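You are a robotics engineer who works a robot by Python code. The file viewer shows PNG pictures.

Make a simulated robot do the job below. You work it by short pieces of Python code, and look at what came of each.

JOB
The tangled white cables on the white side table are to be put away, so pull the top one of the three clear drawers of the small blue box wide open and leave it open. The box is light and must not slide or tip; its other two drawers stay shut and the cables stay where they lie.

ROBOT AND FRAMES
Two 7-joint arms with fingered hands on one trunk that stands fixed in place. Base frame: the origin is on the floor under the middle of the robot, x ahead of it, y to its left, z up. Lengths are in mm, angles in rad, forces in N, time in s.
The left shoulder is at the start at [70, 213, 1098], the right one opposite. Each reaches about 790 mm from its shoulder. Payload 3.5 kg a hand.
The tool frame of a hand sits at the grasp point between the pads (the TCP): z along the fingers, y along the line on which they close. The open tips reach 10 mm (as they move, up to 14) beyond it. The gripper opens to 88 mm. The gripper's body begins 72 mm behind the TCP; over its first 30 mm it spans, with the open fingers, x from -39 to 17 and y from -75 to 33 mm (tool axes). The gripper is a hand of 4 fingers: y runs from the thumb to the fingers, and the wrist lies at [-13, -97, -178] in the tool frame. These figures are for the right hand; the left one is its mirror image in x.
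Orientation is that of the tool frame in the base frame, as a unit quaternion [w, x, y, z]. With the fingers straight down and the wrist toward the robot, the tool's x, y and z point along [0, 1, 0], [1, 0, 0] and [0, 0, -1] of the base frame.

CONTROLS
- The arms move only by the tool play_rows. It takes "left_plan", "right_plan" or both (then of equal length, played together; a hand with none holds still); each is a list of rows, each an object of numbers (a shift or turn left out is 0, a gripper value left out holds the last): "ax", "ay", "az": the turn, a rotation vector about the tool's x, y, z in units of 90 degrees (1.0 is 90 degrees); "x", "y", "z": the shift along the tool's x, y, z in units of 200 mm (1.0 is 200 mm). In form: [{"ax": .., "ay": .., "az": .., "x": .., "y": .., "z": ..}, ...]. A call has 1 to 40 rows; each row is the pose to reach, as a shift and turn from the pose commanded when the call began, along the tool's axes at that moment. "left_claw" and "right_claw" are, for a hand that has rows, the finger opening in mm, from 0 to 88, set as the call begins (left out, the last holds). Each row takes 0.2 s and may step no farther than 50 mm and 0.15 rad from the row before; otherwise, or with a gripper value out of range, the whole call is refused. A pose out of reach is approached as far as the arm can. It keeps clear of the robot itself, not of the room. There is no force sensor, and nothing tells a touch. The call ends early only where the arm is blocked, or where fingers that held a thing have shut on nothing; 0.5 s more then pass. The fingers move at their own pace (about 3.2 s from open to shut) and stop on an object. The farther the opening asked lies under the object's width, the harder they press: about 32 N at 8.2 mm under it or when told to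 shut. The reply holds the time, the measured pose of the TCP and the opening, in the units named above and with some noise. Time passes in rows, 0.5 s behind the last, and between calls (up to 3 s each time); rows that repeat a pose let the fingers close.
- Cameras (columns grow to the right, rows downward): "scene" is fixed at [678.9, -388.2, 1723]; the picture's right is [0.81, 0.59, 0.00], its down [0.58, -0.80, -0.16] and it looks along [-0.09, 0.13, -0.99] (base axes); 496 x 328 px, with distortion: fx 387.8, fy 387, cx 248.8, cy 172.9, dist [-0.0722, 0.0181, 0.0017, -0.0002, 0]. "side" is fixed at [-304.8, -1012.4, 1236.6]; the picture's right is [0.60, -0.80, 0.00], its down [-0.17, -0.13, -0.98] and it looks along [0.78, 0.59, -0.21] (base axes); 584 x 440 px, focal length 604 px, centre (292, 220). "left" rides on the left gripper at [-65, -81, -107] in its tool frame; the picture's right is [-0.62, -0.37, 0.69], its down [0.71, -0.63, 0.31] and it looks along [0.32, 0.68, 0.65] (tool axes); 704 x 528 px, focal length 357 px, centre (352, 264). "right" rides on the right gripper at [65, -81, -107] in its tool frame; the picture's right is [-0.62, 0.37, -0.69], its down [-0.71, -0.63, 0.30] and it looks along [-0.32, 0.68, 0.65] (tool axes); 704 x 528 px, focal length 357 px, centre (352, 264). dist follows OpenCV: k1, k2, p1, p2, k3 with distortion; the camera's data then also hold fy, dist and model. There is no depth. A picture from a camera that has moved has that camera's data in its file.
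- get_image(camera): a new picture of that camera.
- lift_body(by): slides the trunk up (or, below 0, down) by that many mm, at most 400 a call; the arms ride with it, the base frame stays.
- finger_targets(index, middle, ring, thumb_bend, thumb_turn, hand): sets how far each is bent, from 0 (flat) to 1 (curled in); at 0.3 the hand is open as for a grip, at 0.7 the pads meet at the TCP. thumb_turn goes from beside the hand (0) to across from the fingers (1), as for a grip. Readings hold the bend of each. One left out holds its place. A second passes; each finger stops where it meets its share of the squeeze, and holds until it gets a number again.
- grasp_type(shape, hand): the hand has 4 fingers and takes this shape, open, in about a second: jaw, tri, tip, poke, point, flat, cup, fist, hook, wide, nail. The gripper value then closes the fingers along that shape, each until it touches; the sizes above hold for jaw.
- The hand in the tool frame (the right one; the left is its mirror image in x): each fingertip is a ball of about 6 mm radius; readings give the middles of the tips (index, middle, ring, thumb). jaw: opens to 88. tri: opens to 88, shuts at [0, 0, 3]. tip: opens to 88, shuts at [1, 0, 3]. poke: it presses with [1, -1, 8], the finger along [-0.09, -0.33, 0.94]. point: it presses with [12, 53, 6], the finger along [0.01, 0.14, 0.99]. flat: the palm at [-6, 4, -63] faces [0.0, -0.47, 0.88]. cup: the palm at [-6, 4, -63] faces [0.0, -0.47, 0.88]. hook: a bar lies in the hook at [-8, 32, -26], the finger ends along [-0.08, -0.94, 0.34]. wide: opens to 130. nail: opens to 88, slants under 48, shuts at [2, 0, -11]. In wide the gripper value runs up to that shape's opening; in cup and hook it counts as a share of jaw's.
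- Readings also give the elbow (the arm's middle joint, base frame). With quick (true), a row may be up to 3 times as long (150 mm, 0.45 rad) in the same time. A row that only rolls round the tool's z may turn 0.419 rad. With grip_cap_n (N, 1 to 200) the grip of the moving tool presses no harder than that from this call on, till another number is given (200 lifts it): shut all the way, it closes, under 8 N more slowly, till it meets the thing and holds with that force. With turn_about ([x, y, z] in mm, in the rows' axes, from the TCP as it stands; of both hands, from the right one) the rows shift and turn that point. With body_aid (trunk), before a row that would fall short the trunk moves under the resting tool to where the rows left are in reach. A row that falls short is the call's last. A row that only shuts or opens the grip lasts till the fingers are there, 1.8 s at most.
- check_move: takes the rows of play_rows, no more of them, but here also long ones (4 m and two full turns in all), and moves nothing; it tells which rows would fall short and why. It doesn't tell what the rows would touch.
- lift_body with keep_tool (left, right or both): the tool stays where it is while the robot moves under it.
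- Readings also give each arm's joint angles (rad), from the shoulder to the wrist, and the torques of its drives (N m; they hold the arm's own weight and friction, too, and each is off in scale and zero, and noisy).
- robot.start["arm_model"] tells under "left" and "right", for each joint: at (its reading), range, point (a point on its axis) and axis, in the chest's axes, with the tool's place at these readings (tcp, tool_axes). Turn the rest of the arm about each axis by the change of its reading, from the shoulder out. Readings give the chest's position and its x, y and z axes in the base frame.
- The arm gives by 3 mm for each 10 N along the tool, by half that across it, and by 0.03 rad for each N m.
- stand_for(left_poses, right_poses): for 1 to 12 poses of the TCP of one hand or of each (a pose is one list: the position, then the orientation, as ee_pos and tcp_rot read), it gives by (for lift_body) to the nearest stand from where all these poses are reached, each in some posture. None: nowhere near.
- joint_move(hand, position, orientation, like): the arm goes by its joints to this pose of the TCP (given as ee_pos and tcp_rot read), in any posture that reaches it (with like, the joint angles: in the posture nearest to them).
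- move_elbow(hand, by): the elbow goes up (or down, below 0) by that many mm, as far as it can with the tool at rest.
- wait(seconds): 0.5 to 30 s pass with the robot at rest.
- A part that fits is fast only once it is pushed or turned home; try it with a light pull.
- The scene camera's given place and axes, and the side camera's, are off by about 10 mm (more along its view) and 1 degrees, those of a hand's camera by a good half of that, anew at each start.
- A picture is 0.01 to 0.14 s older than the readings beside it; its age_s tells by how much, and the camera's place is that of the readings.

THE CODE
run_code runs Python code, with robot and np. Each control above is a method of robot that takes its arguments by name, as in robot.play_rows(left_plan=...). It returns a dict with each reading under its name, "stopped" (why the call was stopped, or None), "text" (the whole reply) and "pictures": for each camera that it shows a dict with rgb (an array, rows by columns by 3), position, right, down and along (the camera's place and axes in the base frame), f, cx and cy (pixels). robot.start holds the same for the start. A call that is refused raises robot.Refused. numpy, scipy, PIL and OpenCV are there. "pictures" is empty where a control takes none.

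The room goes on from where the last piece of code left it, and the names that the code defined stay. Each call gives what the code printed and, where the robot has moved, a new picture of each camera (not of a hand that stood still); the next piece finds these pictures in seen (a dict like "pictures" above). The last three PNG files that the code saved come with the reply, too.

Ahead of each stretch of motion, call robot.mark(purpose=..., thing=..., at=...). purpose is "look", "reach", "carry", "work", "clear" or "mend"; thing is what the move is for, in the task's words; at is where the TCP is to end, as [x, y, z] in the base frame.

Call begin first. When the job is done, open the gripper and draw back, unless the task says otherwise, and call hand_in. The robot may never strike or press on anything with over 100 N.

Request:
begin()

```text
The code runs in /workdir/runs/start0.
clock: 0.0
left_ee_pos: [559.3, -61.7, 1028.8]
left_tcp_rot: [-0.001, 0.707, 0.707, 0.0]
left_grip_width: 87.7
left_shape: jaw
left_bend: [0.3, 0.3, 0.3, 0.3, 0.97]
left_fingertips: [[-4.3, 49.5, 1.9], [8.3, 49.5, 2.7], [23.0, 49.9, 0.2], [0.3, -49.6, 0.9]]
left_joint angles: [2.257, -0.136, 1.166, 1.244, 1.192, -0.164, -0.166]
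left_joint torques: [13.05, 4.44, 3.32, -3.83, -0.17, 0.48, -0.07]
left_elbow: [302.5, 146.7, 1272.9]
right_ee_pos: [333.0, -453.2, 1038.8]
right_tcp_rot: [-0.001, 0.707, 0.708, 0.0]
right_grip_width: 87.7
right_shape: jaw
right_bend: [0.3, 0.3, 0.3, 0.3, 0.97]
right_fingertips: [[5.6, 48.5, 2.3], [-9.1, 50.1, 2.7], [-23.0, 50.0, -0.6], [-0.1, -49.6, 1.0]]
right_joint angles: [2.731, 0.037, -1.428, 2.138, -1.15, -0.346, -0.642]
right_joint torques: [5.58, -5.3, -2.15, -3.47, -0.53, 0.31, -0.08]
right_elbow: [192.1, -252.2, 1365.3]
trunk travel left (down, up): [-661.0, 179.0]
chest position: [3.7, -1.4, 1098.0]
chest axes: [[1.0, 0.0002, -0.0027], [-0.0002, 1.0, 0.0015], [0.0027, -0.0015, 1.0]]
at 0 s; pictures: scene, right, left, side
```

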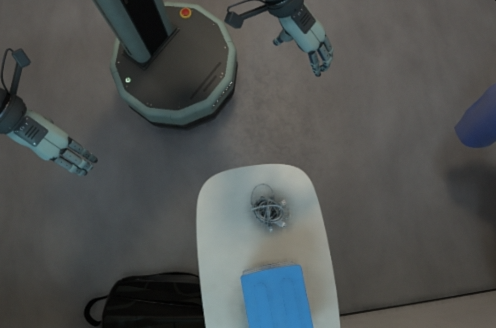

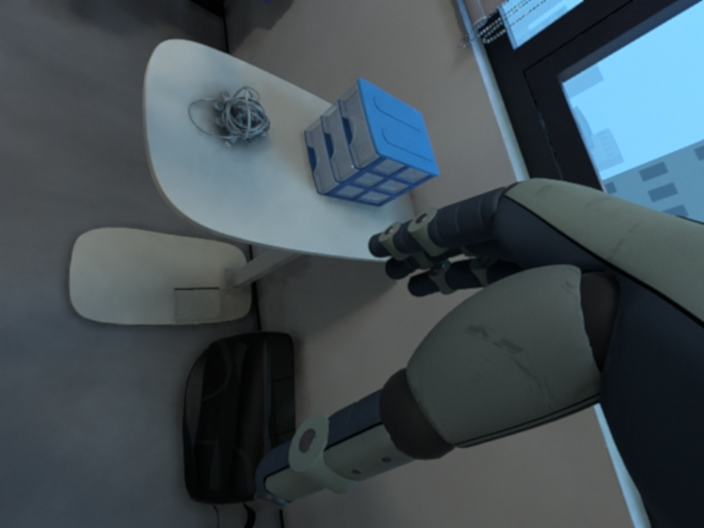

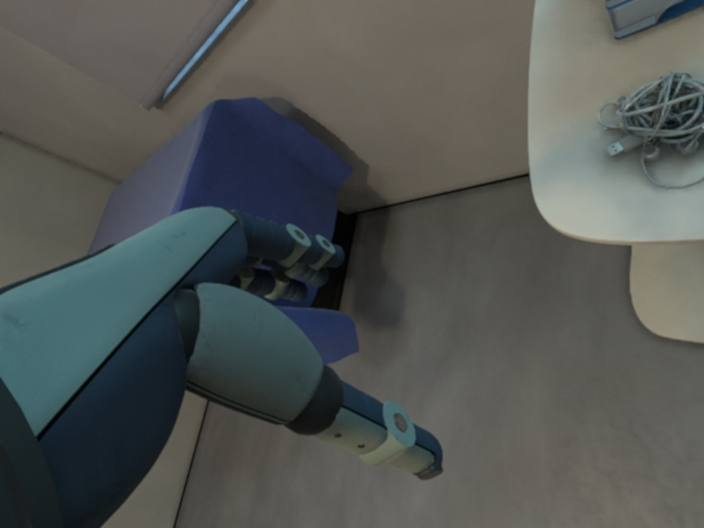

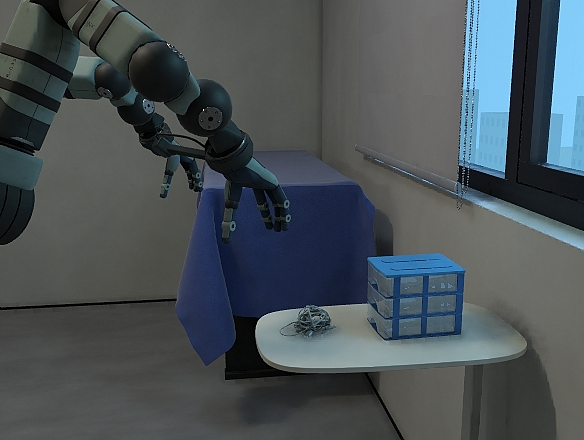

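```python
from PIL import Image
import cv2, json
S=robot.start
print(S.keys())
P=S['pictures']
for k,v in P.items():
    print(k,{a:(b if a!='rgb' else b.shape) for a,b in v.items()})
print(S['arm_model'])
def crop(pic,box,s,name):
    im=Image.fromarray(pic['rgb'].astype(np.uint8)).crop(box)
    im=im.resize((im.width*s,im.height*s),Image.BICUBIC); im.save(name)
crop(P['scene'],(190,150,350,328),6,'a.png')
crop(P['right'],(280,60,460,220),6,'b.png')
crop(P['side'],(340,235,490,355),7,'c.png')
```

```text
dict_keys(['stopped', 'text', 'clock', 'left_ee_pos', 'left_tcp_rot', 'left_grip_width', 'left_shape', 'left_bend', 'left_fingertips', 'left_joint angles', 'left_joint torques', 'left_elbow', 'right_ee_pos', 'right_tcp_rot', 'right_grip_width', 'right_shape', 'right_bend', 'right_fingertips', 'right_joint angles', 'right_joint torques', 'right_elbow', 'trunk travel left (down, up)', 'chest position', 'chest axes', 'pictures', 'arm_model'])
scene {'position': array([ 678.9, -388.2, 1723. ]), 'right': array([0.8075, 0.5899, 0.    ]), 'down': array([ 0.5822, -0.7971, -0.1603]), 'along': array([-0.0946,  0.1295, -0.9871]), 'f': 387.8, 'cx': 248.8, 'cy': 172.9, 'fy': 387.0, 'dist': array([-0.0722,  0.0181,  0.0017, -0.0002,  0.    ]), 'model': 'radial', 'age_s': 0.048, 'rgb': (328, 496, 3)}
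right {'position': array([ 251.6, -388. , 1147.3]), 'right': array([ 0.3714, -0.6195,  0.6916]), 'down': array([-0.6292, -0.7156, -0.3031]), 'along': array([ 0.6827, -0.3226, -0.6556]), 'f': 357.1, 'cx': 352.0, 'cy': 264.0, 'age_s': 0.041, 'rgb': (528, 704, 3)}
left {'position': array([ 477.9, -127. , 1135. ]), 'right': array([-0.368 , -0.6198, -0.6931]), 'down': array([-0.6298,  0.7146, -0.3044]), 'along': array([ 0.684 ,  0.3245, -0.6533]), 'f': 357.1, 'cx': 352.0, 'cy': 264.0, 'age_s': 0.039, 'rgb': (528, 704, 3)}
side {'position': array([ -304.8, -1012.4,  1236.6]), 'right': array([ 0.6043, -0.7968,  0.    ]), 'down': array([-0.1667, -0.1264, -0.9779]), 'along': array([ 0.7791,  0.5909, -0.2092]), 'f': 604.4, 'cx': 292.0, 'cy': 220.0, 'age_s': 0.08, 'rgb': (440, 584, 3)}
{'left': {'at': [2.25741, -0.13666, 1.16658, 1.24494, 1.19189, -0.16493, -0.16511], 'range': [[-1.15192, 2.96706], [-0.40143, 2.56563], [-2.56563, 2.56563], [0.03491, 2.51327], [-1.46608, 1.46608], [-2.00713, 2.00713], [-3.00197, 3.00197]], 'point': [[67.0, 147.1, 0.1], [67.0, 214.6, 0.0], [134.7, 202.6, 55.8], [297.1, 148.3, 175.0], [403.0, -47.9, 160.3], [455.5, -46.1, 110.6], [488.8, -46.1, 66.8]], 'axis': [[0.0, -1.0, 0.0015], [-0.636, 0.0012, 0.7717], [-0.7645, 0.1353, -0.6303], [0.6261, 0.3885, -0.6761], [0.6752, 0.1636, 0.7193], [0.1308, -0.9862, 0.1015], [-0.6053, 0.0016, 0.796]], 'slides': [False, False, False, False, False, False, False], 'tcp': [553.2, -59.0, -66.8], 'tool_axes': [[-0.0001, 1.0, -0.002], [1.0, 0.0001, 0.0044], [0.0044, -0.002, -1.0]]}, 'right': {'at': [2.73196, 0.03613, -1.42838, 2.1382, -1.15087, -0.34558, -0.64141], 'range': [[-1.15192, 2.96706], [-0.40143, 2.56563], [-2.56563, 2.56563], [0.03491, 2.51327], [-1.46608, 1.46608], [-2.00713, 2.00713], [-3.00197, 3.00197]],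 'point': [[67.0, -143.7, 0.6], [67.0, -211.2, 0.7], [102.0, -214.3, 81.9], [187.1, -250.0, 269.0], [173.2, -447.0, 164.4], [230.0, -461.7, 122.1], [263.2, -461.8, 78.3]], 'axis': [[0.0, -1.0, 0.0015], [0.9184, -0.0006, -0.3957], [0.3955, -0.0346, 0.9178], [0.9111, 0.1413, -0.3872], [-0.396, 0.5609, -0.727], [-0.476, -0.8024, -0.3599], [0.6047, -0.0015, -0.7964]], 'slides': [False, False, False, False, False, False, False], 'tcp': [327.5, -449.5, -55.4], 'tool_axes': [[-0.0007, 1.0, -0.0024], [1.0, 0.0007, 0.0036], [0.0036, -0.0024, -1.0]]}}
at 0 s; pictures: a.png, b.png, c.png
```

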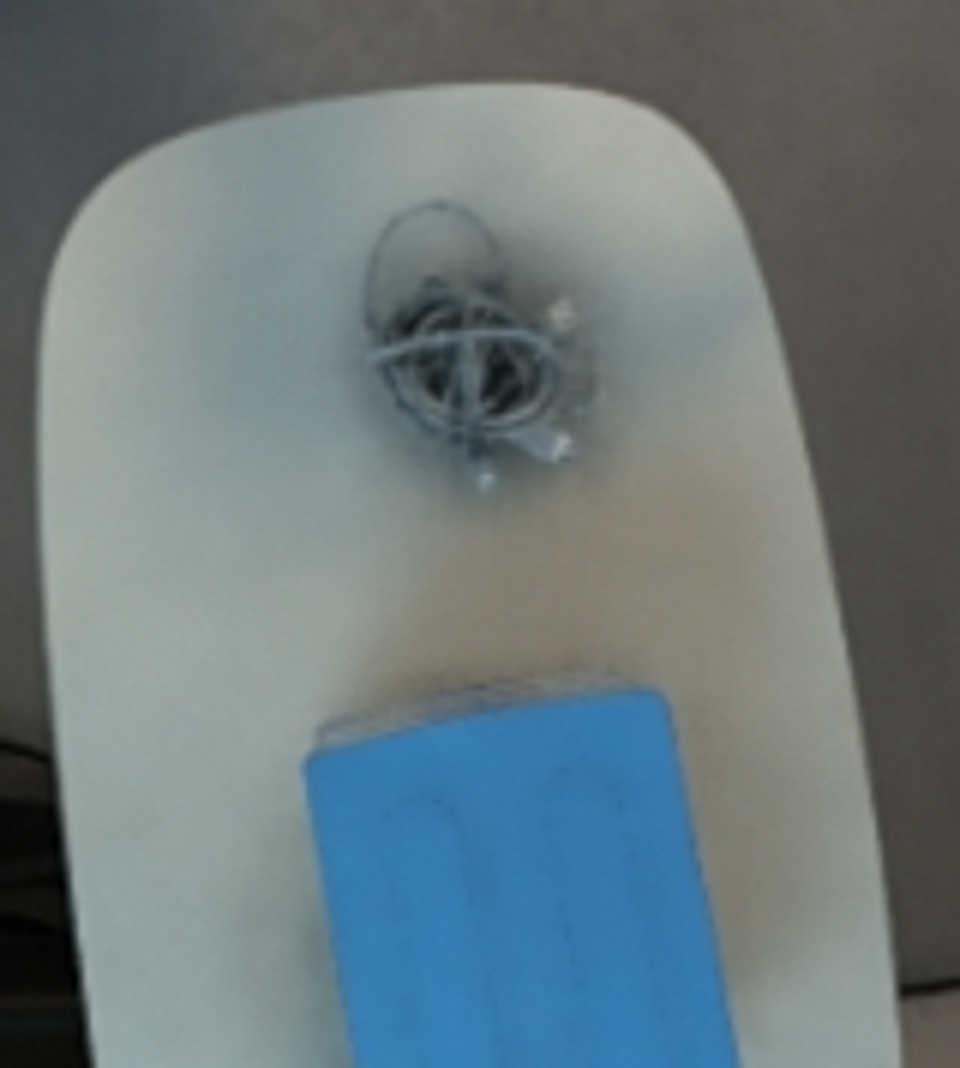

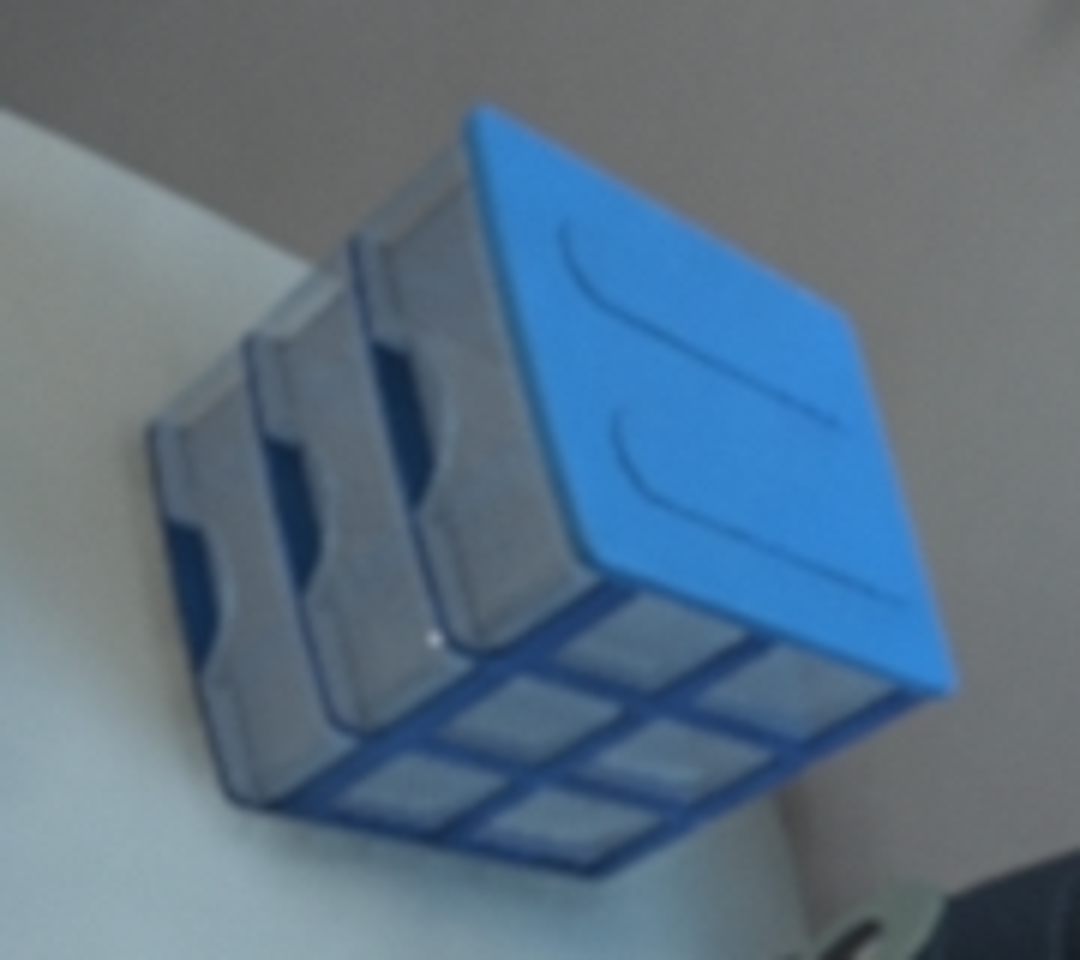

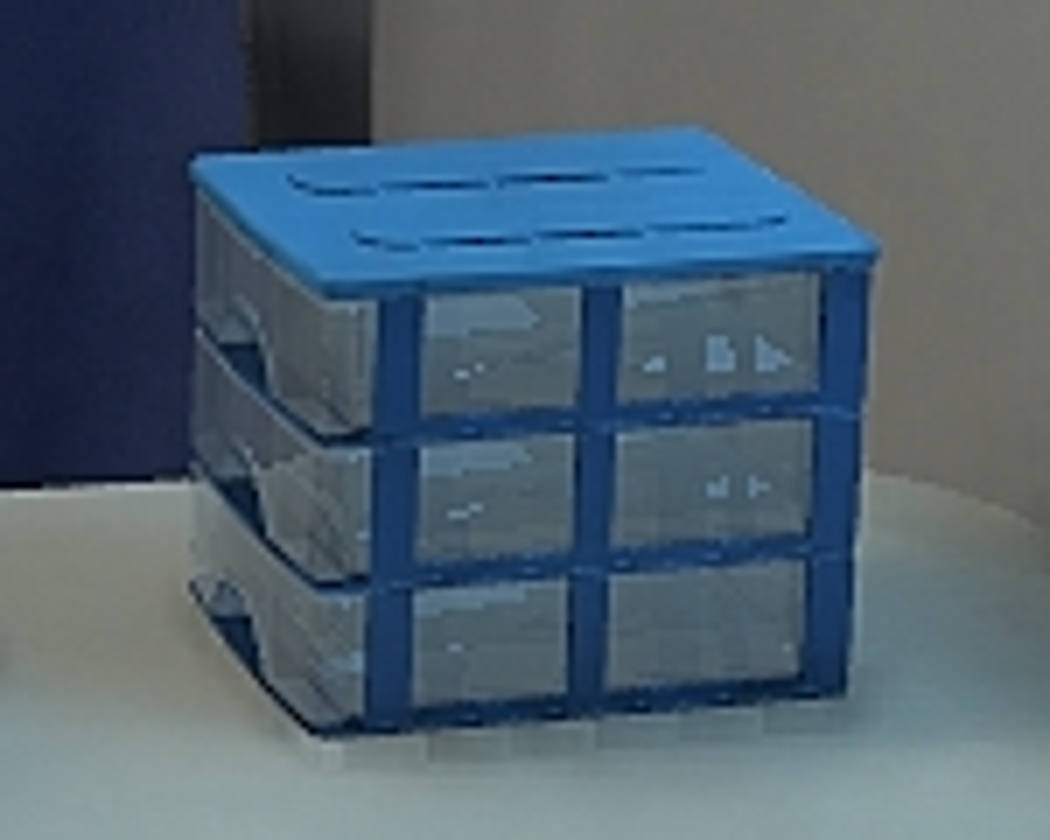

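```python
def ray(pic,u,v):
    f=pic['f']; fy=pic.get('fy',f)
    if 'dist' in pic:
        K=np.array([[f,0,pic['cx']],[0,fy,pic['cy']],[0,0,1.]])
        x,y=cv2.undistortPoints(np.array([[[u,v]]],float),K,np.array(pic['dist'],float))[0,0]
    else: x,y=(u-pic['cx'])/f,(v-pic['cy'])/fy
    d=x*np.array(pic['right'])+y*np.array(pic['down'])+np.array(pic['along'])
    return np.array(pic['position'],float),d/np.linalg.norm(d)
def proj(pic,p):
    p=np.atleast_2d(p)-pic['position']
    c=np.c_[p@pic['right'],p@pic['down'],p@pic['along']]
    f=pic['f']; fy=pic.get('fy',f)
    K=np.array([[f,0,pic['cx']],[0,fy,pic['cy']],[0,0,1.]])
    return cv2.projectPoints(c,np.zeros(3),np.zeros(3),K,np.array(pic.get('dist',np.zeros(5)),float))[0][:,0]
def tri(rays):
    A=np.zeros((3,3));b=np.zeros(3)
    for o,d in rays:
        M=np.eye(3)-np.outer(d,d);A+=M;b+=M@o
    p=np.linalg.solve(A,b)
    return p,[round(float(np.linalg.norm(np.cross(p-o,d))),1) for o,d in rays]
def atz(r,z):
    o,d=r;return o+d*(z-o[2])/d[2]
np.set_printoptions(precision=3,suppress=True)
def A(x,y): return ray(P['scene'],190+x/6-.5,150+y/6-.5)
def B(x,y): return ray(P['right'],280+x/6-.5,60+y/6-.5)
def C(x,y): return ray(P['side'],340+x/7-.5,235+y/7-.5)
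print('FL',tri([A(667,690),B(475,100),C(192,158)]))
print('FR',tri([A(303,762),B(595,562),C(325,283)]))
print('BL',tri([B(848,313),C(700,127)]))
print('BR',tri([B(958,688),C(880,245)]))
print('FRb',tri([B(232,803),C(312,738)]))
print('BRb',tri([B(600,880),C(847,695)]))
print('FLb',tri([B(147,430),C(190,592),ray(P['left'],616,39)]))
print('cab',tri([A(465,370),ray(P['right'],241,117),ray(P['side'],313,320),ray(P['left'],668,108)]))
def avg(cam,n=8):
    ims=[]
    for i in range(n):
        r=robot.get_image(camera=cam); p=r['pictures'][cam]; ims.append(p['rgb'].astype(float))
    p=dict(p); p['rgb']=np.mean(ims,0); return p
Q={c:avg(c) for c in ['right','left','side','scene']}
print(robot.get_image(camera='left')['clock'])
def crop(pic,box,s,name,g=1.0):
    a=np.clip(pic['rgb'].astype(float)*g,0,255)
    im=Image.fromarray(a.astype(np.uint8)).crop(box)
    im=im.resize((im.width*s,im.height*s),Image.BICUBIC); im.save(name)
crop(Q['right'],(295,70,395,205),9,'a.png',1.6)
crop(Q['left'],(584,0,704,80),8,'b.png',1.4)
crop(Q['side'],(360,250,420,345),12,'c.png',1.8)
```

```text
FL (array([ 805.842, -370.439,  883.017]), [2.9, 5.7, 4.0])
FR (array([ 716.56 , -467.126,  883.09 ]), [2.5, 4.2, 3.0])
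BL (array([ 947.116, -480.947,  879.566]), [0.4, 0.4])
BR (array([ 854.07 , -577.918,  880.599]), [1.1, 1.1])
FRb (array([ 729.252, -463.778,  738.697]), [0.4, 0.4])
BRb (array([ 852.863, -576.207,  738.976]), [0.6, 0.6])
FLb (array([ 815.492, -370.612,  733.074]), [0.5, 2.8, 3.2])
cab (array([ 685.36 , -308.549,  758.118]), [7.0, 6.8, 7.2, 4.6])
Traceback (most recent call last):
  File "code2", line 42, in <module>
    print(robot.get_image(camera='left')['clock'])
          ~~~~~~~~~~~~~~~~~~~~~~~~~~~~~~^^^^^^^^^
KeyError: 'clock'
at 0 s; pictures: none, as the robot has not moved
```

```python
def crop(pic,box,s,name,g=1.0):
    a=np.clip(pic['rgb'].astype(float)*g,0,255)
    im=Image.fromarray(a.astype(np.uint8)).crop(box)
    im=im.resize((im.width*s,im.height*s),Image.BICUBIC); im.save(name)
crop(Q['right'],(295,70,395,205),9,'a.png',1.6)
crop(Q['left'],(584,0,704,80),8,'b.png',1.4)
crop(Q['side'],(360,250,420,345),12,'c.png',1.8)
```

```text
at 0 s; pictures: a.png, b.png, c.png
```

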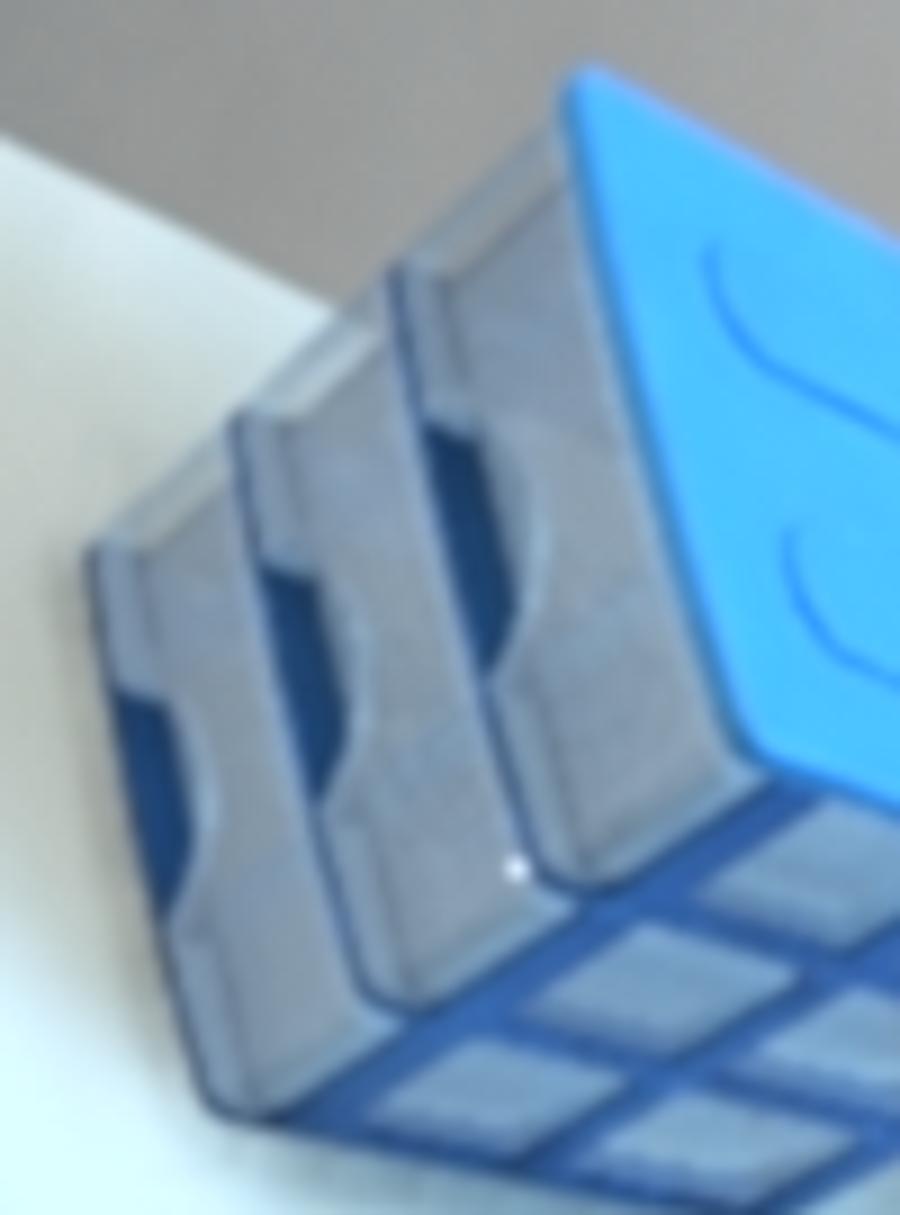

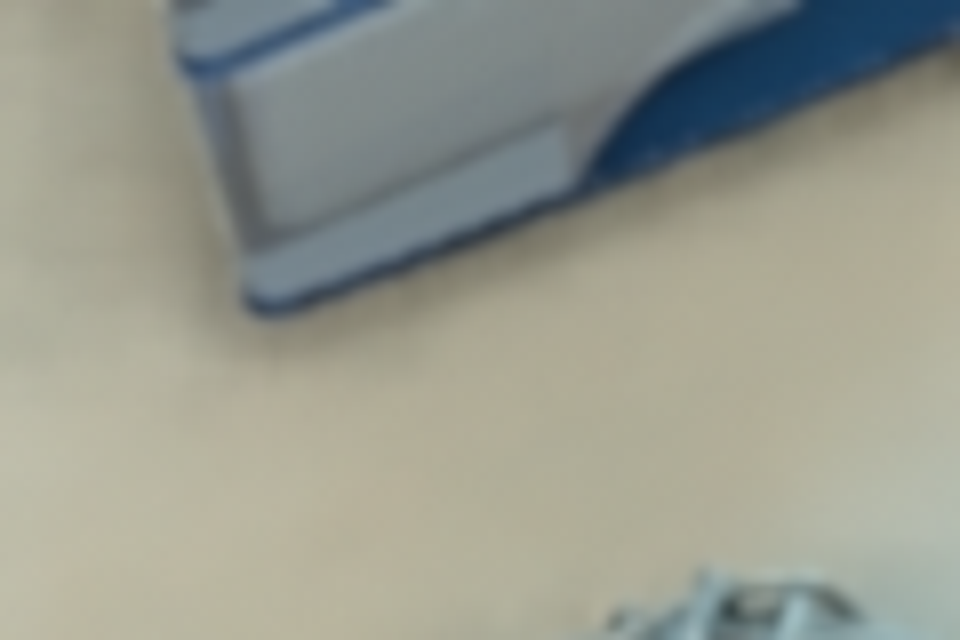

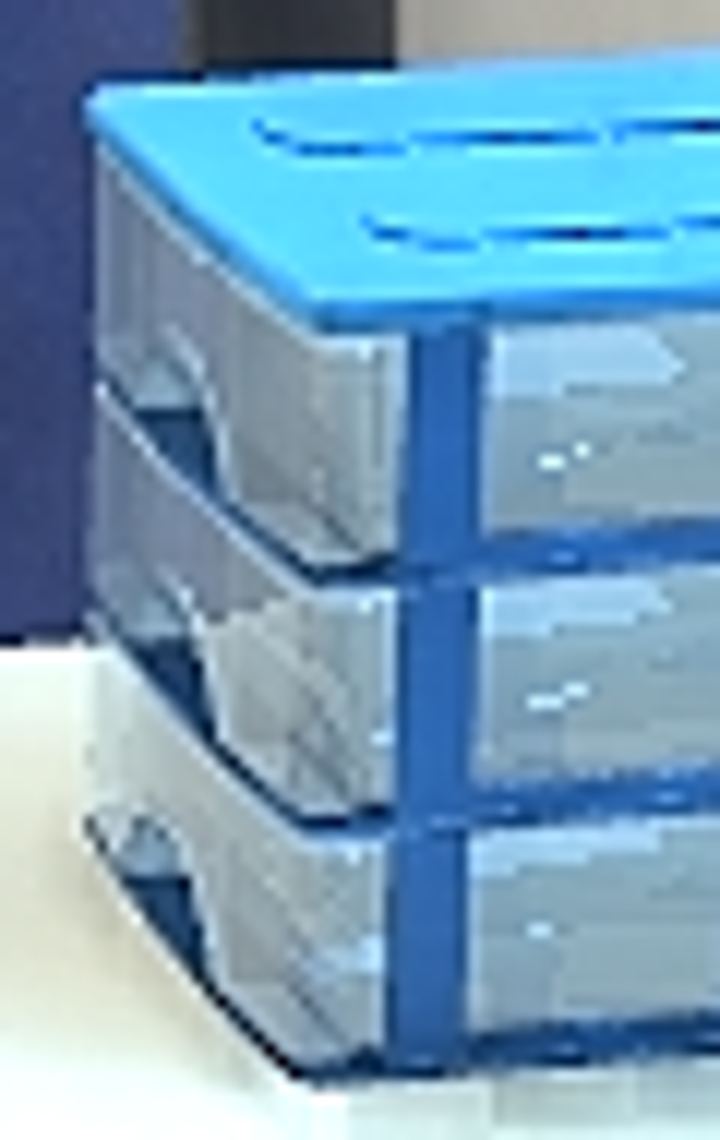

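```python
FL=tri([B(475,100),C(192,158)])[0];FR=tri([B(595,562),C(325,283)])[0]
BL=tri([B(848,313),C(700,127)])[0];BR=tri([B(958,688),C(880,245)])[0]
print(FL,FR,BL,BR)
d=(BL+BR-FL-FR)/2; print(d,np.linalg.norm(d),np.degrees(np.arctan2(d[1],d[0])))
w=(BL-BR+FL-FR)/2; print(w,np.linalg.norm(w),np.degrees(np.arctan2(w[1],w[0])))
def setbox(o,yaw):
    global O,U,V,Z,RB
    O=np.array(o,float);U=np.array([np.cos(yaw),np.sin(yaw),0]);V=np.array([-U[1],U[0],0]);Z=np.array([0,0,1.]);RB=np.c_[U,V,Z]
setbox((FL+FR)/2,np.radians(-41))
def W(p): return O+np.array(p,float)@RB.T
def L(p): return (np.array(p)-O)@RB
from PIL import ImageDraw
def rect(pic,o,ex,ey,xr,yr,s=6,g=1.5,step=10):
    xs=np.arange(xr[0],xr[1],1/s);ys=np.arange(yr[1],yr[0],-1/s)
    X,Y=np.meshgrid(xs,ys)
    p=o+X.reshape(-1,1)*ex+Y.reshape(-1,1)*ey
    if 'dist' in pic: uv=proj(pic,p)
    else:
        q=p-pic['position'];zz=q@pic['along'];uv=np.c_[q@pic['right']/zz*pic['f']+pic['cx'],q@pic['down']/zz*pic['f']+pic['cy']]
    uv=uv.reshape(*X.shape,2).astype(np.float32)
    im=cv2.remap(pic['rgb'].astype(np.float32),uv[...,0],uv[...,1],cv2.INTER_CUBIC)
    im=Image.fromarray(np.clip(im*g,0,255).astype(np.uint8));dr=ImageDraw.Draw(im)
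    for x in range(int(np.ceil(xr[0]/step))*step,xr[1],step):
        dr.text(((x-xr[0])*s,0),str(x),fill='yellow')
        for y in range(int(np.ceil(yr[0]/step))*step,yr[1],step):
            a,b=(x-xr[0])*s,(yr[1]-y)*s
            dr.ellipse([a-1,b-1,a+1,b+1],fill='red')
    for y in range(int(np.ceil(yr[0]/step))*step,yr[1],step): dr.text((0,(yr[1]-y)*s-5),str(y),fill='yellow')
    return im
rect(Q['right'],O,-V,Z,(-85,85),(-160,15)).save('a.png')
rect(Q['side'],O,-V,Z,(-85,85),(-160,15)).save('b.png')
rect(Q['scene'],O,V,-U,(-100,100),(-170,60),s=4).save('c.png')
```

```text
[ 824.053 -364.34   876.364] [ 726.909 -464.87   878.886] [ 947.116 -480.947  879.566] [ 854.07  -577.918  880.599]
[ 125.112 -114.827    2.457] 169.83643016593393 -42.54549240415795
[95.095 98.75  -1.778] 137.10478619211895 46.080329889176895
at 0 s; pictures: a.png, b.png, c.png
```

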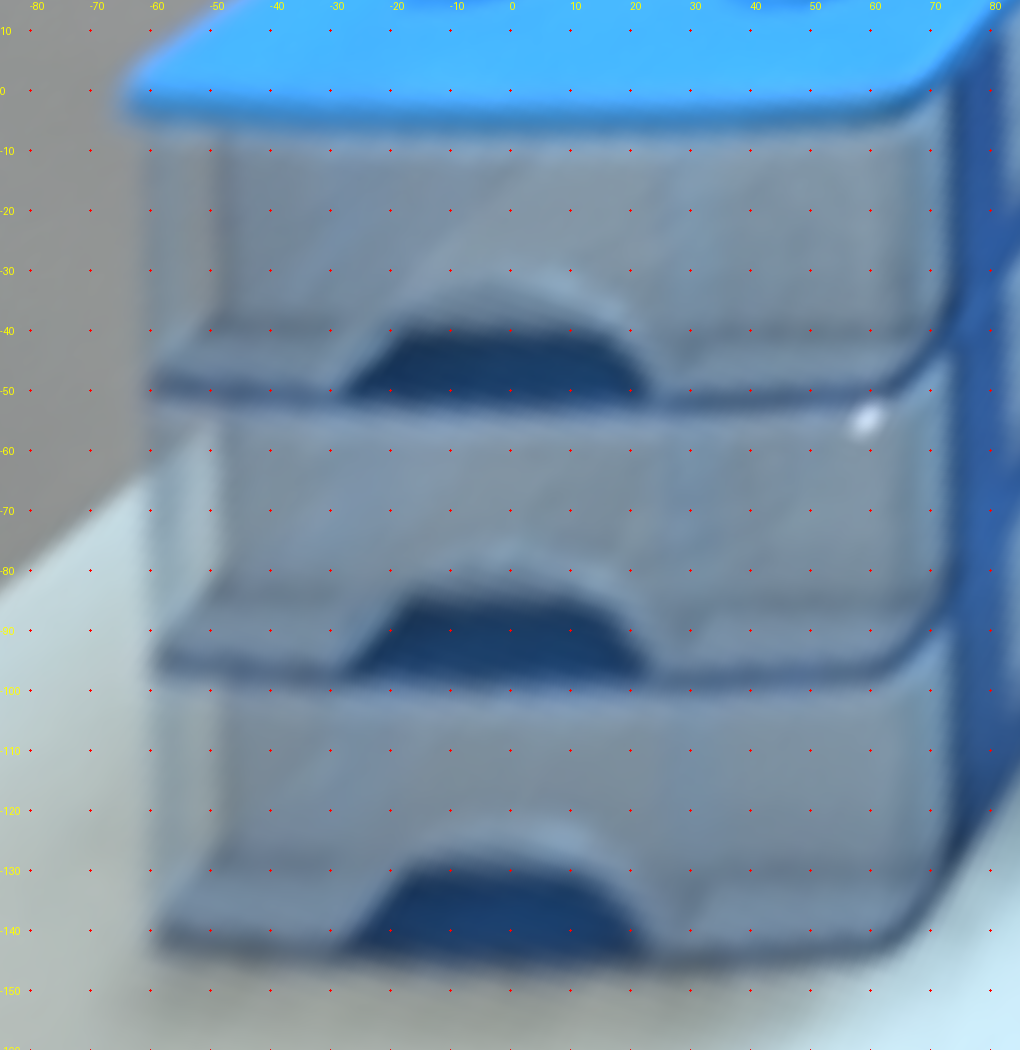

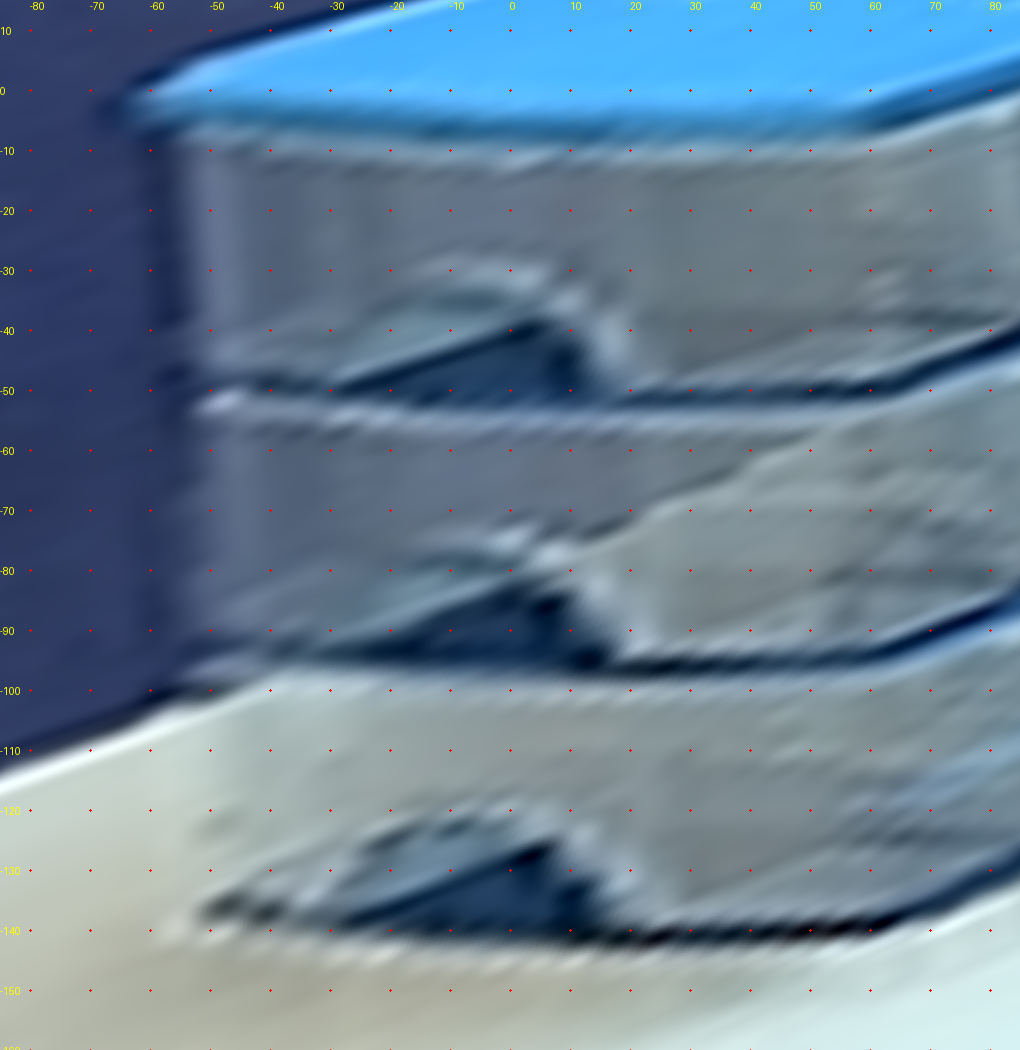

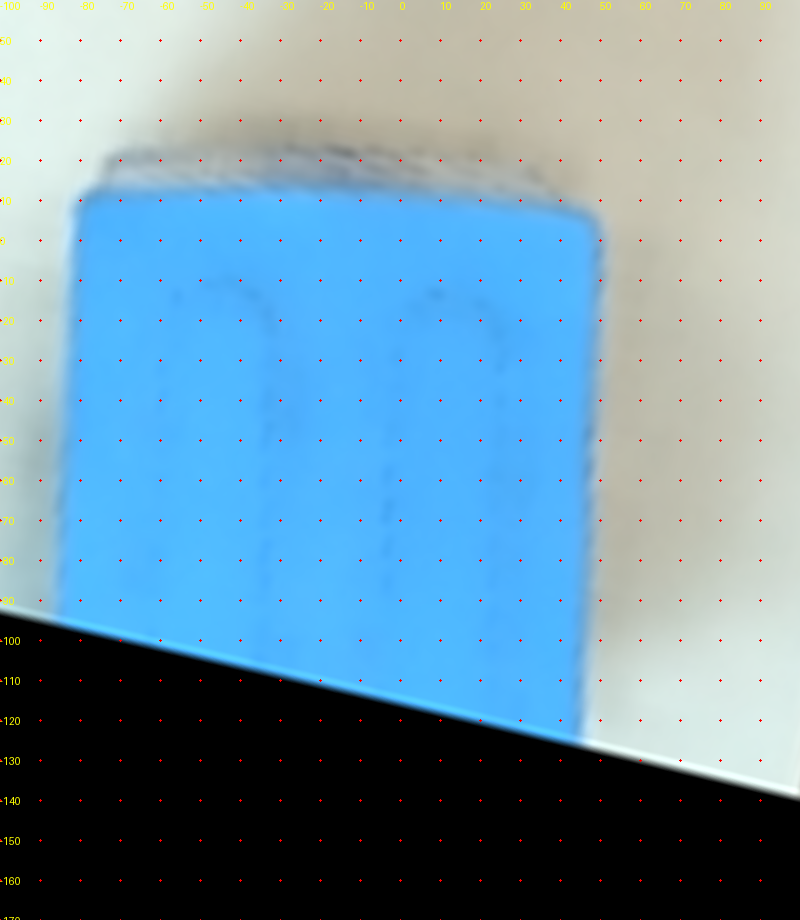

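```python
from scipy.spatial.transform import Rotation as Ro, Slerp
from scipy.optimize import least_squares
setbox([770,-415,880],np.radians(-43))
AM=S['arm_model']['right']
CP=np.array(S['chest position']);CA=np.array(S['chest axes']).T
def fk(q,dz=0,full=False):
    R=np.eye(3);t=np.zeros(3);pts=[]
    for i in range(7):
        a=np.array(AM['axis'][i]);a/=np.linalg.norm(a);p=np.array(AM['point'][i])
        pts.append(R@p+t)
        Ri=Ro.from_rotvec(a*(q[i]-AM['at'][i])).as_matrix()
        t=R@(p-Ri@p)+t;R=R@Ri
    p=CA@(R@np.array(AM['tcp'])+t)+CP+[0,0,dz];Rt=CA@R@np.array(AM['tool_axes']).T
    if full: return p,Rt,np.array(pts)@CA.T+CP+[0,0,dz]
    return p,Rt
rg=np.array(AM['range'])
def ik(p,R,q0,dz=0,w=0.3):
    def f(q):
        a,b=fk(q,dz);return np.r_[a-p,200*Ro.from_matrix(b@R.T).as_rotvec(),w*(q-q0)]
    s=least_squares(f,np.clip(q0,rg[:,0]+.031,rg[:,1]-.031),bounds=(rg[:,0]+.03,rg[:,1]-.03),max_nfev=60)
    return s.x,np.linalg.norm(s.fun[:6])
def q2R(q): return Ro.from_quat([q[1],q[2],q[3],q[0]]).as_matrix()
def R2q(R):
    q=Ro.from_matrix(R).as_quat();return [float(q[3]),float(q[0]),float(q[1]),float(q[2])]
def palmup(pitch,yaw=0):
    R=np.c_[-V,-Z,U]
    return Ro.from_rotvec(Z*np.radians(yaw)).as_matrix()@Ro.from_rotvec(-V*np.radians(pitch)).as_matrix()@R
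q0=np.array(S['right_joint angles']);print(fk(q0,0,True))
print(palmup(10))
rng=np.random.default_rng(0)
for dz in [-100,-150,-200]:
  for pitch,yaw in [(10,0),(0,0),(10,10),(-10,10)]:
    sols=[]
    for k in range(5):
        qi=q0 if k==0 else np.array([1.3,0.3,rng.uniform(-1.5,1),0.7,rng.uniform(-1,1),0,rng.choice([-2,2])])
        q,e=ik(W([8,0,-36]),palmup(pitch,yaw),qi,dz)
        sols.append((round(e,1),q))
    sols.sort(key=lambda x:x[0])
    print(dz,pitch,yaw,sols[:2])
for pitch in [15,10,0,-10]:
    print(pitch,robot.stand_for(right_poses=[list(map(float,W([u,0,-36])))+R2q(palmup(pitch)) for u in (15,-60,-150)]))
crop(Q['side'],(270,290,350,350),12,'a.png',1.5)
crop(Q['side'],(200,130,310,250),8,'b.png',2)
crop(Q['left'],(584,50,704,200),6,'c.png',1.3)
```

```text
(array([ 330.934, -450.885, 1040.5  ]), array([[-0.001,  1.   , -0.001],
       [ 1.   ,  0.001, -0.001],
       [-0.001, -0.001, -1.   ]]), array([[  70.73 , -145.088, 1098.204],
       [  70.744, -212.588, 1098.202],
       [ 106.041, -215.879, 1179.267],
       [ 191.83 , -252.02 , 1365.968],
       [ 177.606, -448.787, 1260.972],
       [ 234.227, -463.425, 1218.411],
       [ 267.232, -463.439, 1174.463]]))
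[[-0.682  0.127  0.72 ]
 [-0.731 -0.118 -0.672]
 [-0.    -0.985  0.174]]
-100 10 0 [(np.float64(0.0), array([ 1.471, -0.071, -1.535,  0.384, -0.403, -0.387, -1.365])), (np.float64(0.0), array([ 1.584, -0.054, -0.669,  0.478,  0.238, -0.405, -2.264]))]
-100 0 0 [(np.float64(0.0), array([ 1.572,  0.048, -0.705,  0.259,  0.003, -0.657, -2.193])), (np.float64(0.0), array([ 1.571,  0.048, -0.689,  0.258,  0.02 , -0.658, -2.213]))]
-100 10 10 [(np.float64(0.0), array([ 1.423, -0.198, -1.679,  0.729, -0.418,  0.019, -1.407])), (np.float64(0.0), array([ 1.512, -0.2  , -1.396,  0.76 , -0.299, -0.046, -1.654]))]
-100 -10 10 [(np.float64(0.0), array([ 1.644,  0.146, -0.543,  0.252, -0.195, -0.701, -2.384])), (np.float64(0.0), array([ 1.68 ,  0.132, -0.374,  0.333, -0.006, -0.676, -2.606]))]
-150 10 0 [(np.float64(0.0), array([ 1.562, -0.116, -1.567,  0.476, -0.494, -0.346, -1.387])), (np.float64(0.0), array([1.585, 0.185, 1.468, 0.154, 0.65 , 0.568, 2.048]))]
-150 0 0 [(np.float64(0.0), array([ 1.672,  0.038, -0.93 ,  0.289, -0.278, -0.676, -1.94 ])), (np.float64(0.0), array([1.532, 0.222, 2.269, 0.172, 0.31 , 0.909, 1.243]))]
-150 10 10 [(np.float64(0.0), array([ 1.536, -0.219, -1.634,  0.779, -0.486,  0.013, -1.507])), (np.float64(0.0), array([1.867, 0.25 , 0.385, 0.742, 0.583, 0.107, 2.972]))]
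-150 -10 10 [(np.float64(0.0), array([ 1.735,  0.148, -0.526,  0.259, -0.209, -0.777, -2.42 ])), (np.float64(0.0), array([ 1.762,  0.136, -0.259,  0.321,  0.123, -0.756, -2.783]))]
-200 10 0 [(np.float64(0.0), array([ 1.665, -0.107, -1.524,  0.467, -0.547, -0.386, -1.454])), (np.float64(0.0), array([ 1.829, -0.037, -0.414,  0.569,  0.371, -0.427, -2.593]))]
-200 0 0 [(np.float64(0.0), array([ 1.753,  0.056, -0.802,  0.262, -0.199, -0.775, -2.11 ])), (np.float64(0.0), array([1.593, 0.216, 2.391, 0.189, 0.224, 1.003, 1.06 ]))]
-200 10 10 [(np.float64(0.0), array([ 1.639, -0.21 , -1.629,  0.765, -0.569, -0.014, -1.557])), (np.float64(0.0), array([1.949, 0.262, 0.443, 0.732, 0.644, 0.061, 2.884]))]
-200 -10 10 [(np.float64(1.8), array([ 1.788,  0.156, -0.352,  0.197, -0.004, -0.897, -2.678])), (np.float64(1.8), array([ 1.787,  0.156, -0.349,  0.196, -0.   , -0.897, -2.683]))]
15 {'stopped': None, 'text': 'by: None', 'by': None, 'pictures': {}}
10 {'stopped': None, 'text': 'by: None', 'by': None, 'pictures': {}}
0 {'stopped': None, 'text': 'by: None', 'by': None, 'pictures': {}}
-10 {'stopped': None, 'text': 'by: None', 'by': None, 'pictures': {}}
at 0 s; pictures: scene, side, a.png, b.png, c.png
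```

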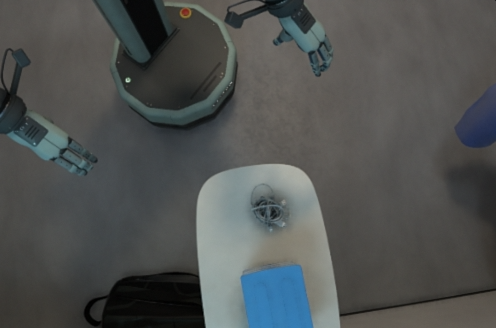

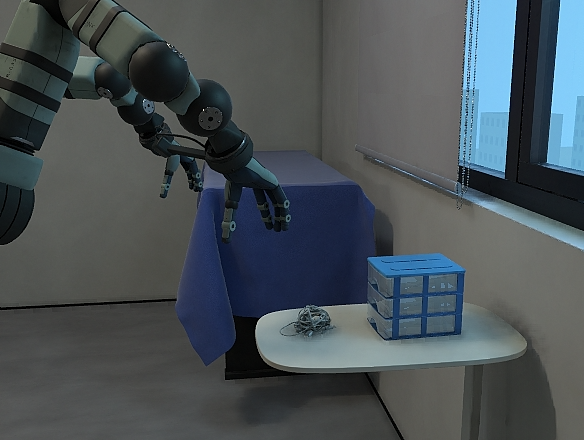

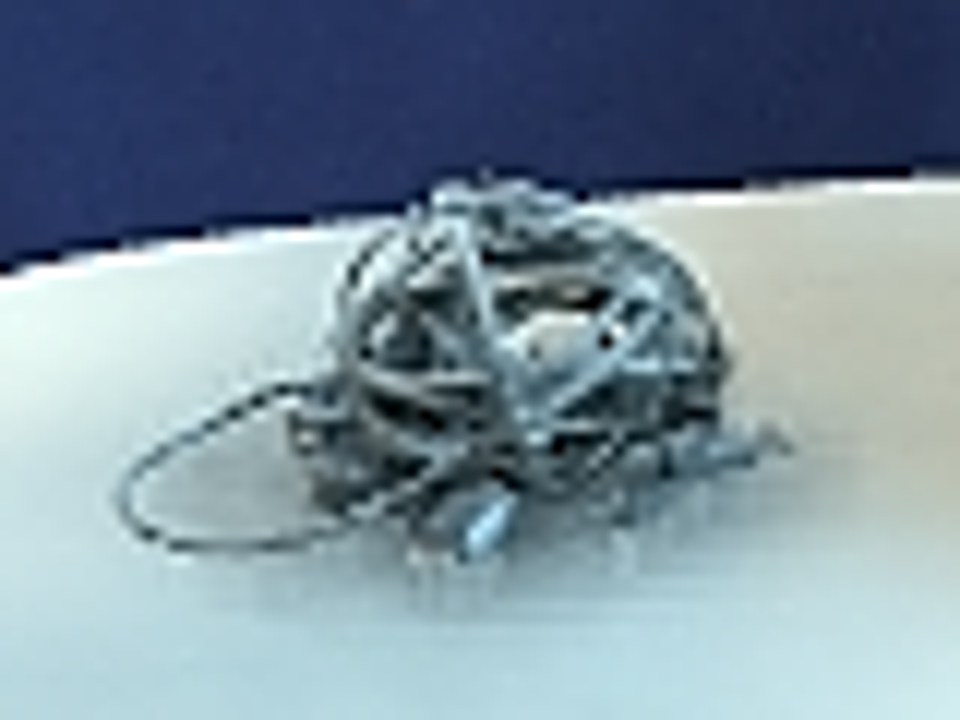

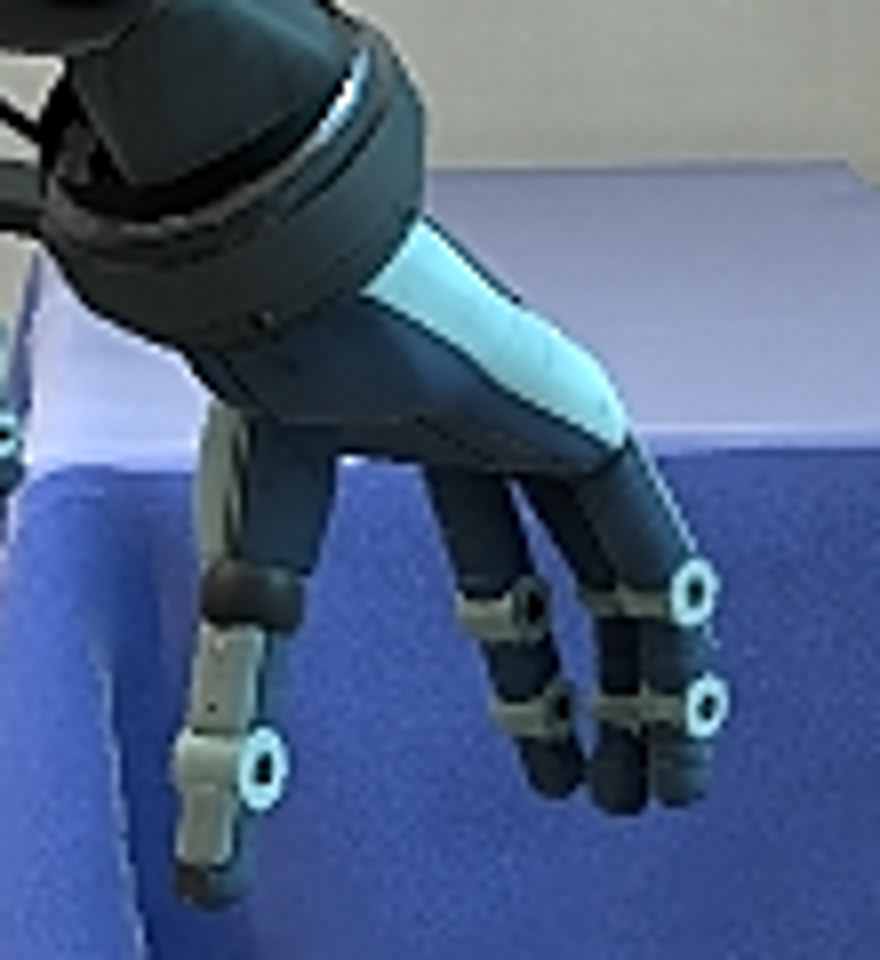

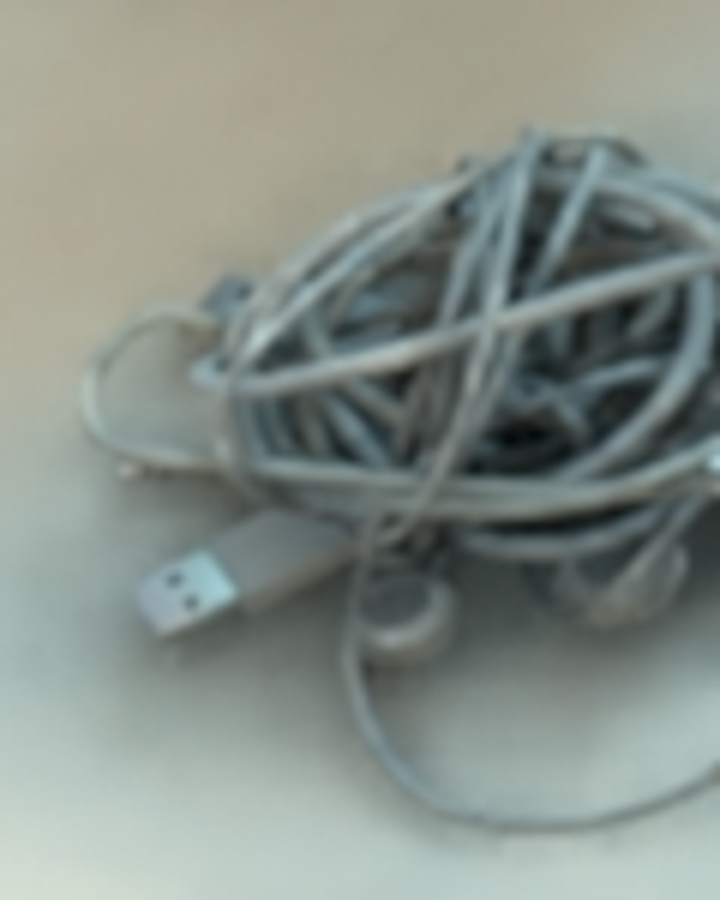

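```python
for yaw in [5,10,15,20,25]:
  print(yaw,[(pitch,robot.stand_for(right_poses=[list(map(float,W([u,0,-36])))+R2q(palmup(pitch,yaw)) for u in (15,-60,-150)])['by']) for pitch in [20,15,10,0,-10,-20]])
print(tri([ray(Q['side'],270+480/12-.5,290+200/12-.5),ray(Q['left'],584+490/6-.5,50+325/6-.5)]))
p=tri([ray(Q['side'],270+480/12-.5,290+190/12-.5),A(467,340)]);print(p,L(p[0]))
# finger joints in tool frame
Rr=q2R(S['right_tcp_rot']);pr=np.array(S['right_ee_pos'])
def onplane(r,p0,n):
    o,d=r;return o+d*((p0-o)@n)/(d@n)
for nm,xy in dict(tip=(682,780),dip=(700,705),pip=(690,592),kn=(625,420)).items():
    print(nm,(onplane(ray(Q['side'],200+xy[0]/8-.5,130+xy[1]/8-.5),pr+Rr@[-27,0,0],Rr[:,0])-pr)@Rr)
for t in S['right_fingertips']: print(proj(Q['right'],pr+Rr@t),proj(Q['side'],pr+Rr@t),proj(Q['scene'],pr+Rr@t))
crop(Q['right'],(350,170,550,320),5,'a.png',2.2)
crop(Q['scene'],(0,100,120,190),8,'b.png',1.8)
```

```text
5 [(20, None), (15, None), (10, None), (0, None), (-10, None), (-20, None)]
10 [(20, -200.0), (15, -200.0), (10, None), (0, None), (-10, None), (-20, None)]
15 [(20, -200.0), (15, -200.0), (10, -200.0), (0, None), (-10, None), (-20, None)]
20 [(20, -200.0), (15, -200.0), (10, -200.0), (0, None), (-10, None), (-20, None)]
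25 [(20, -200.0), (15, -200.0), (10, -200.0), (0, None), (-10, None), (-20, None)]
(array([ 685.819, -301.126,  783.663]), [6.9, 6.9])
(array([ 675.873, -309.269,  795.306]), [4.5, 4.5]) [-140.949   13.132  -84.694]
tip [-27.     46.306  -1.946]
dip [-27.     51.728 -15.129]
pip [-27.     48.723 -36.717]
kn [-27.     29.79  -70.644]
[[368.706 253.071]] [[268.52  226.595]] [[ 97.588 164.335]]
[[386.166 271.843]] [[276.823 227.988]] [[ 93.258 171.316]]
[[406.266 288.763]] [[284.13  227.096]] [[ 87.667 177.126]]
[[279.121 450.87 ]] [[226.485 238.655]] [[ 55.595 136.174]]
at 0 s; pictures: scene, side, a.png, b.png
```

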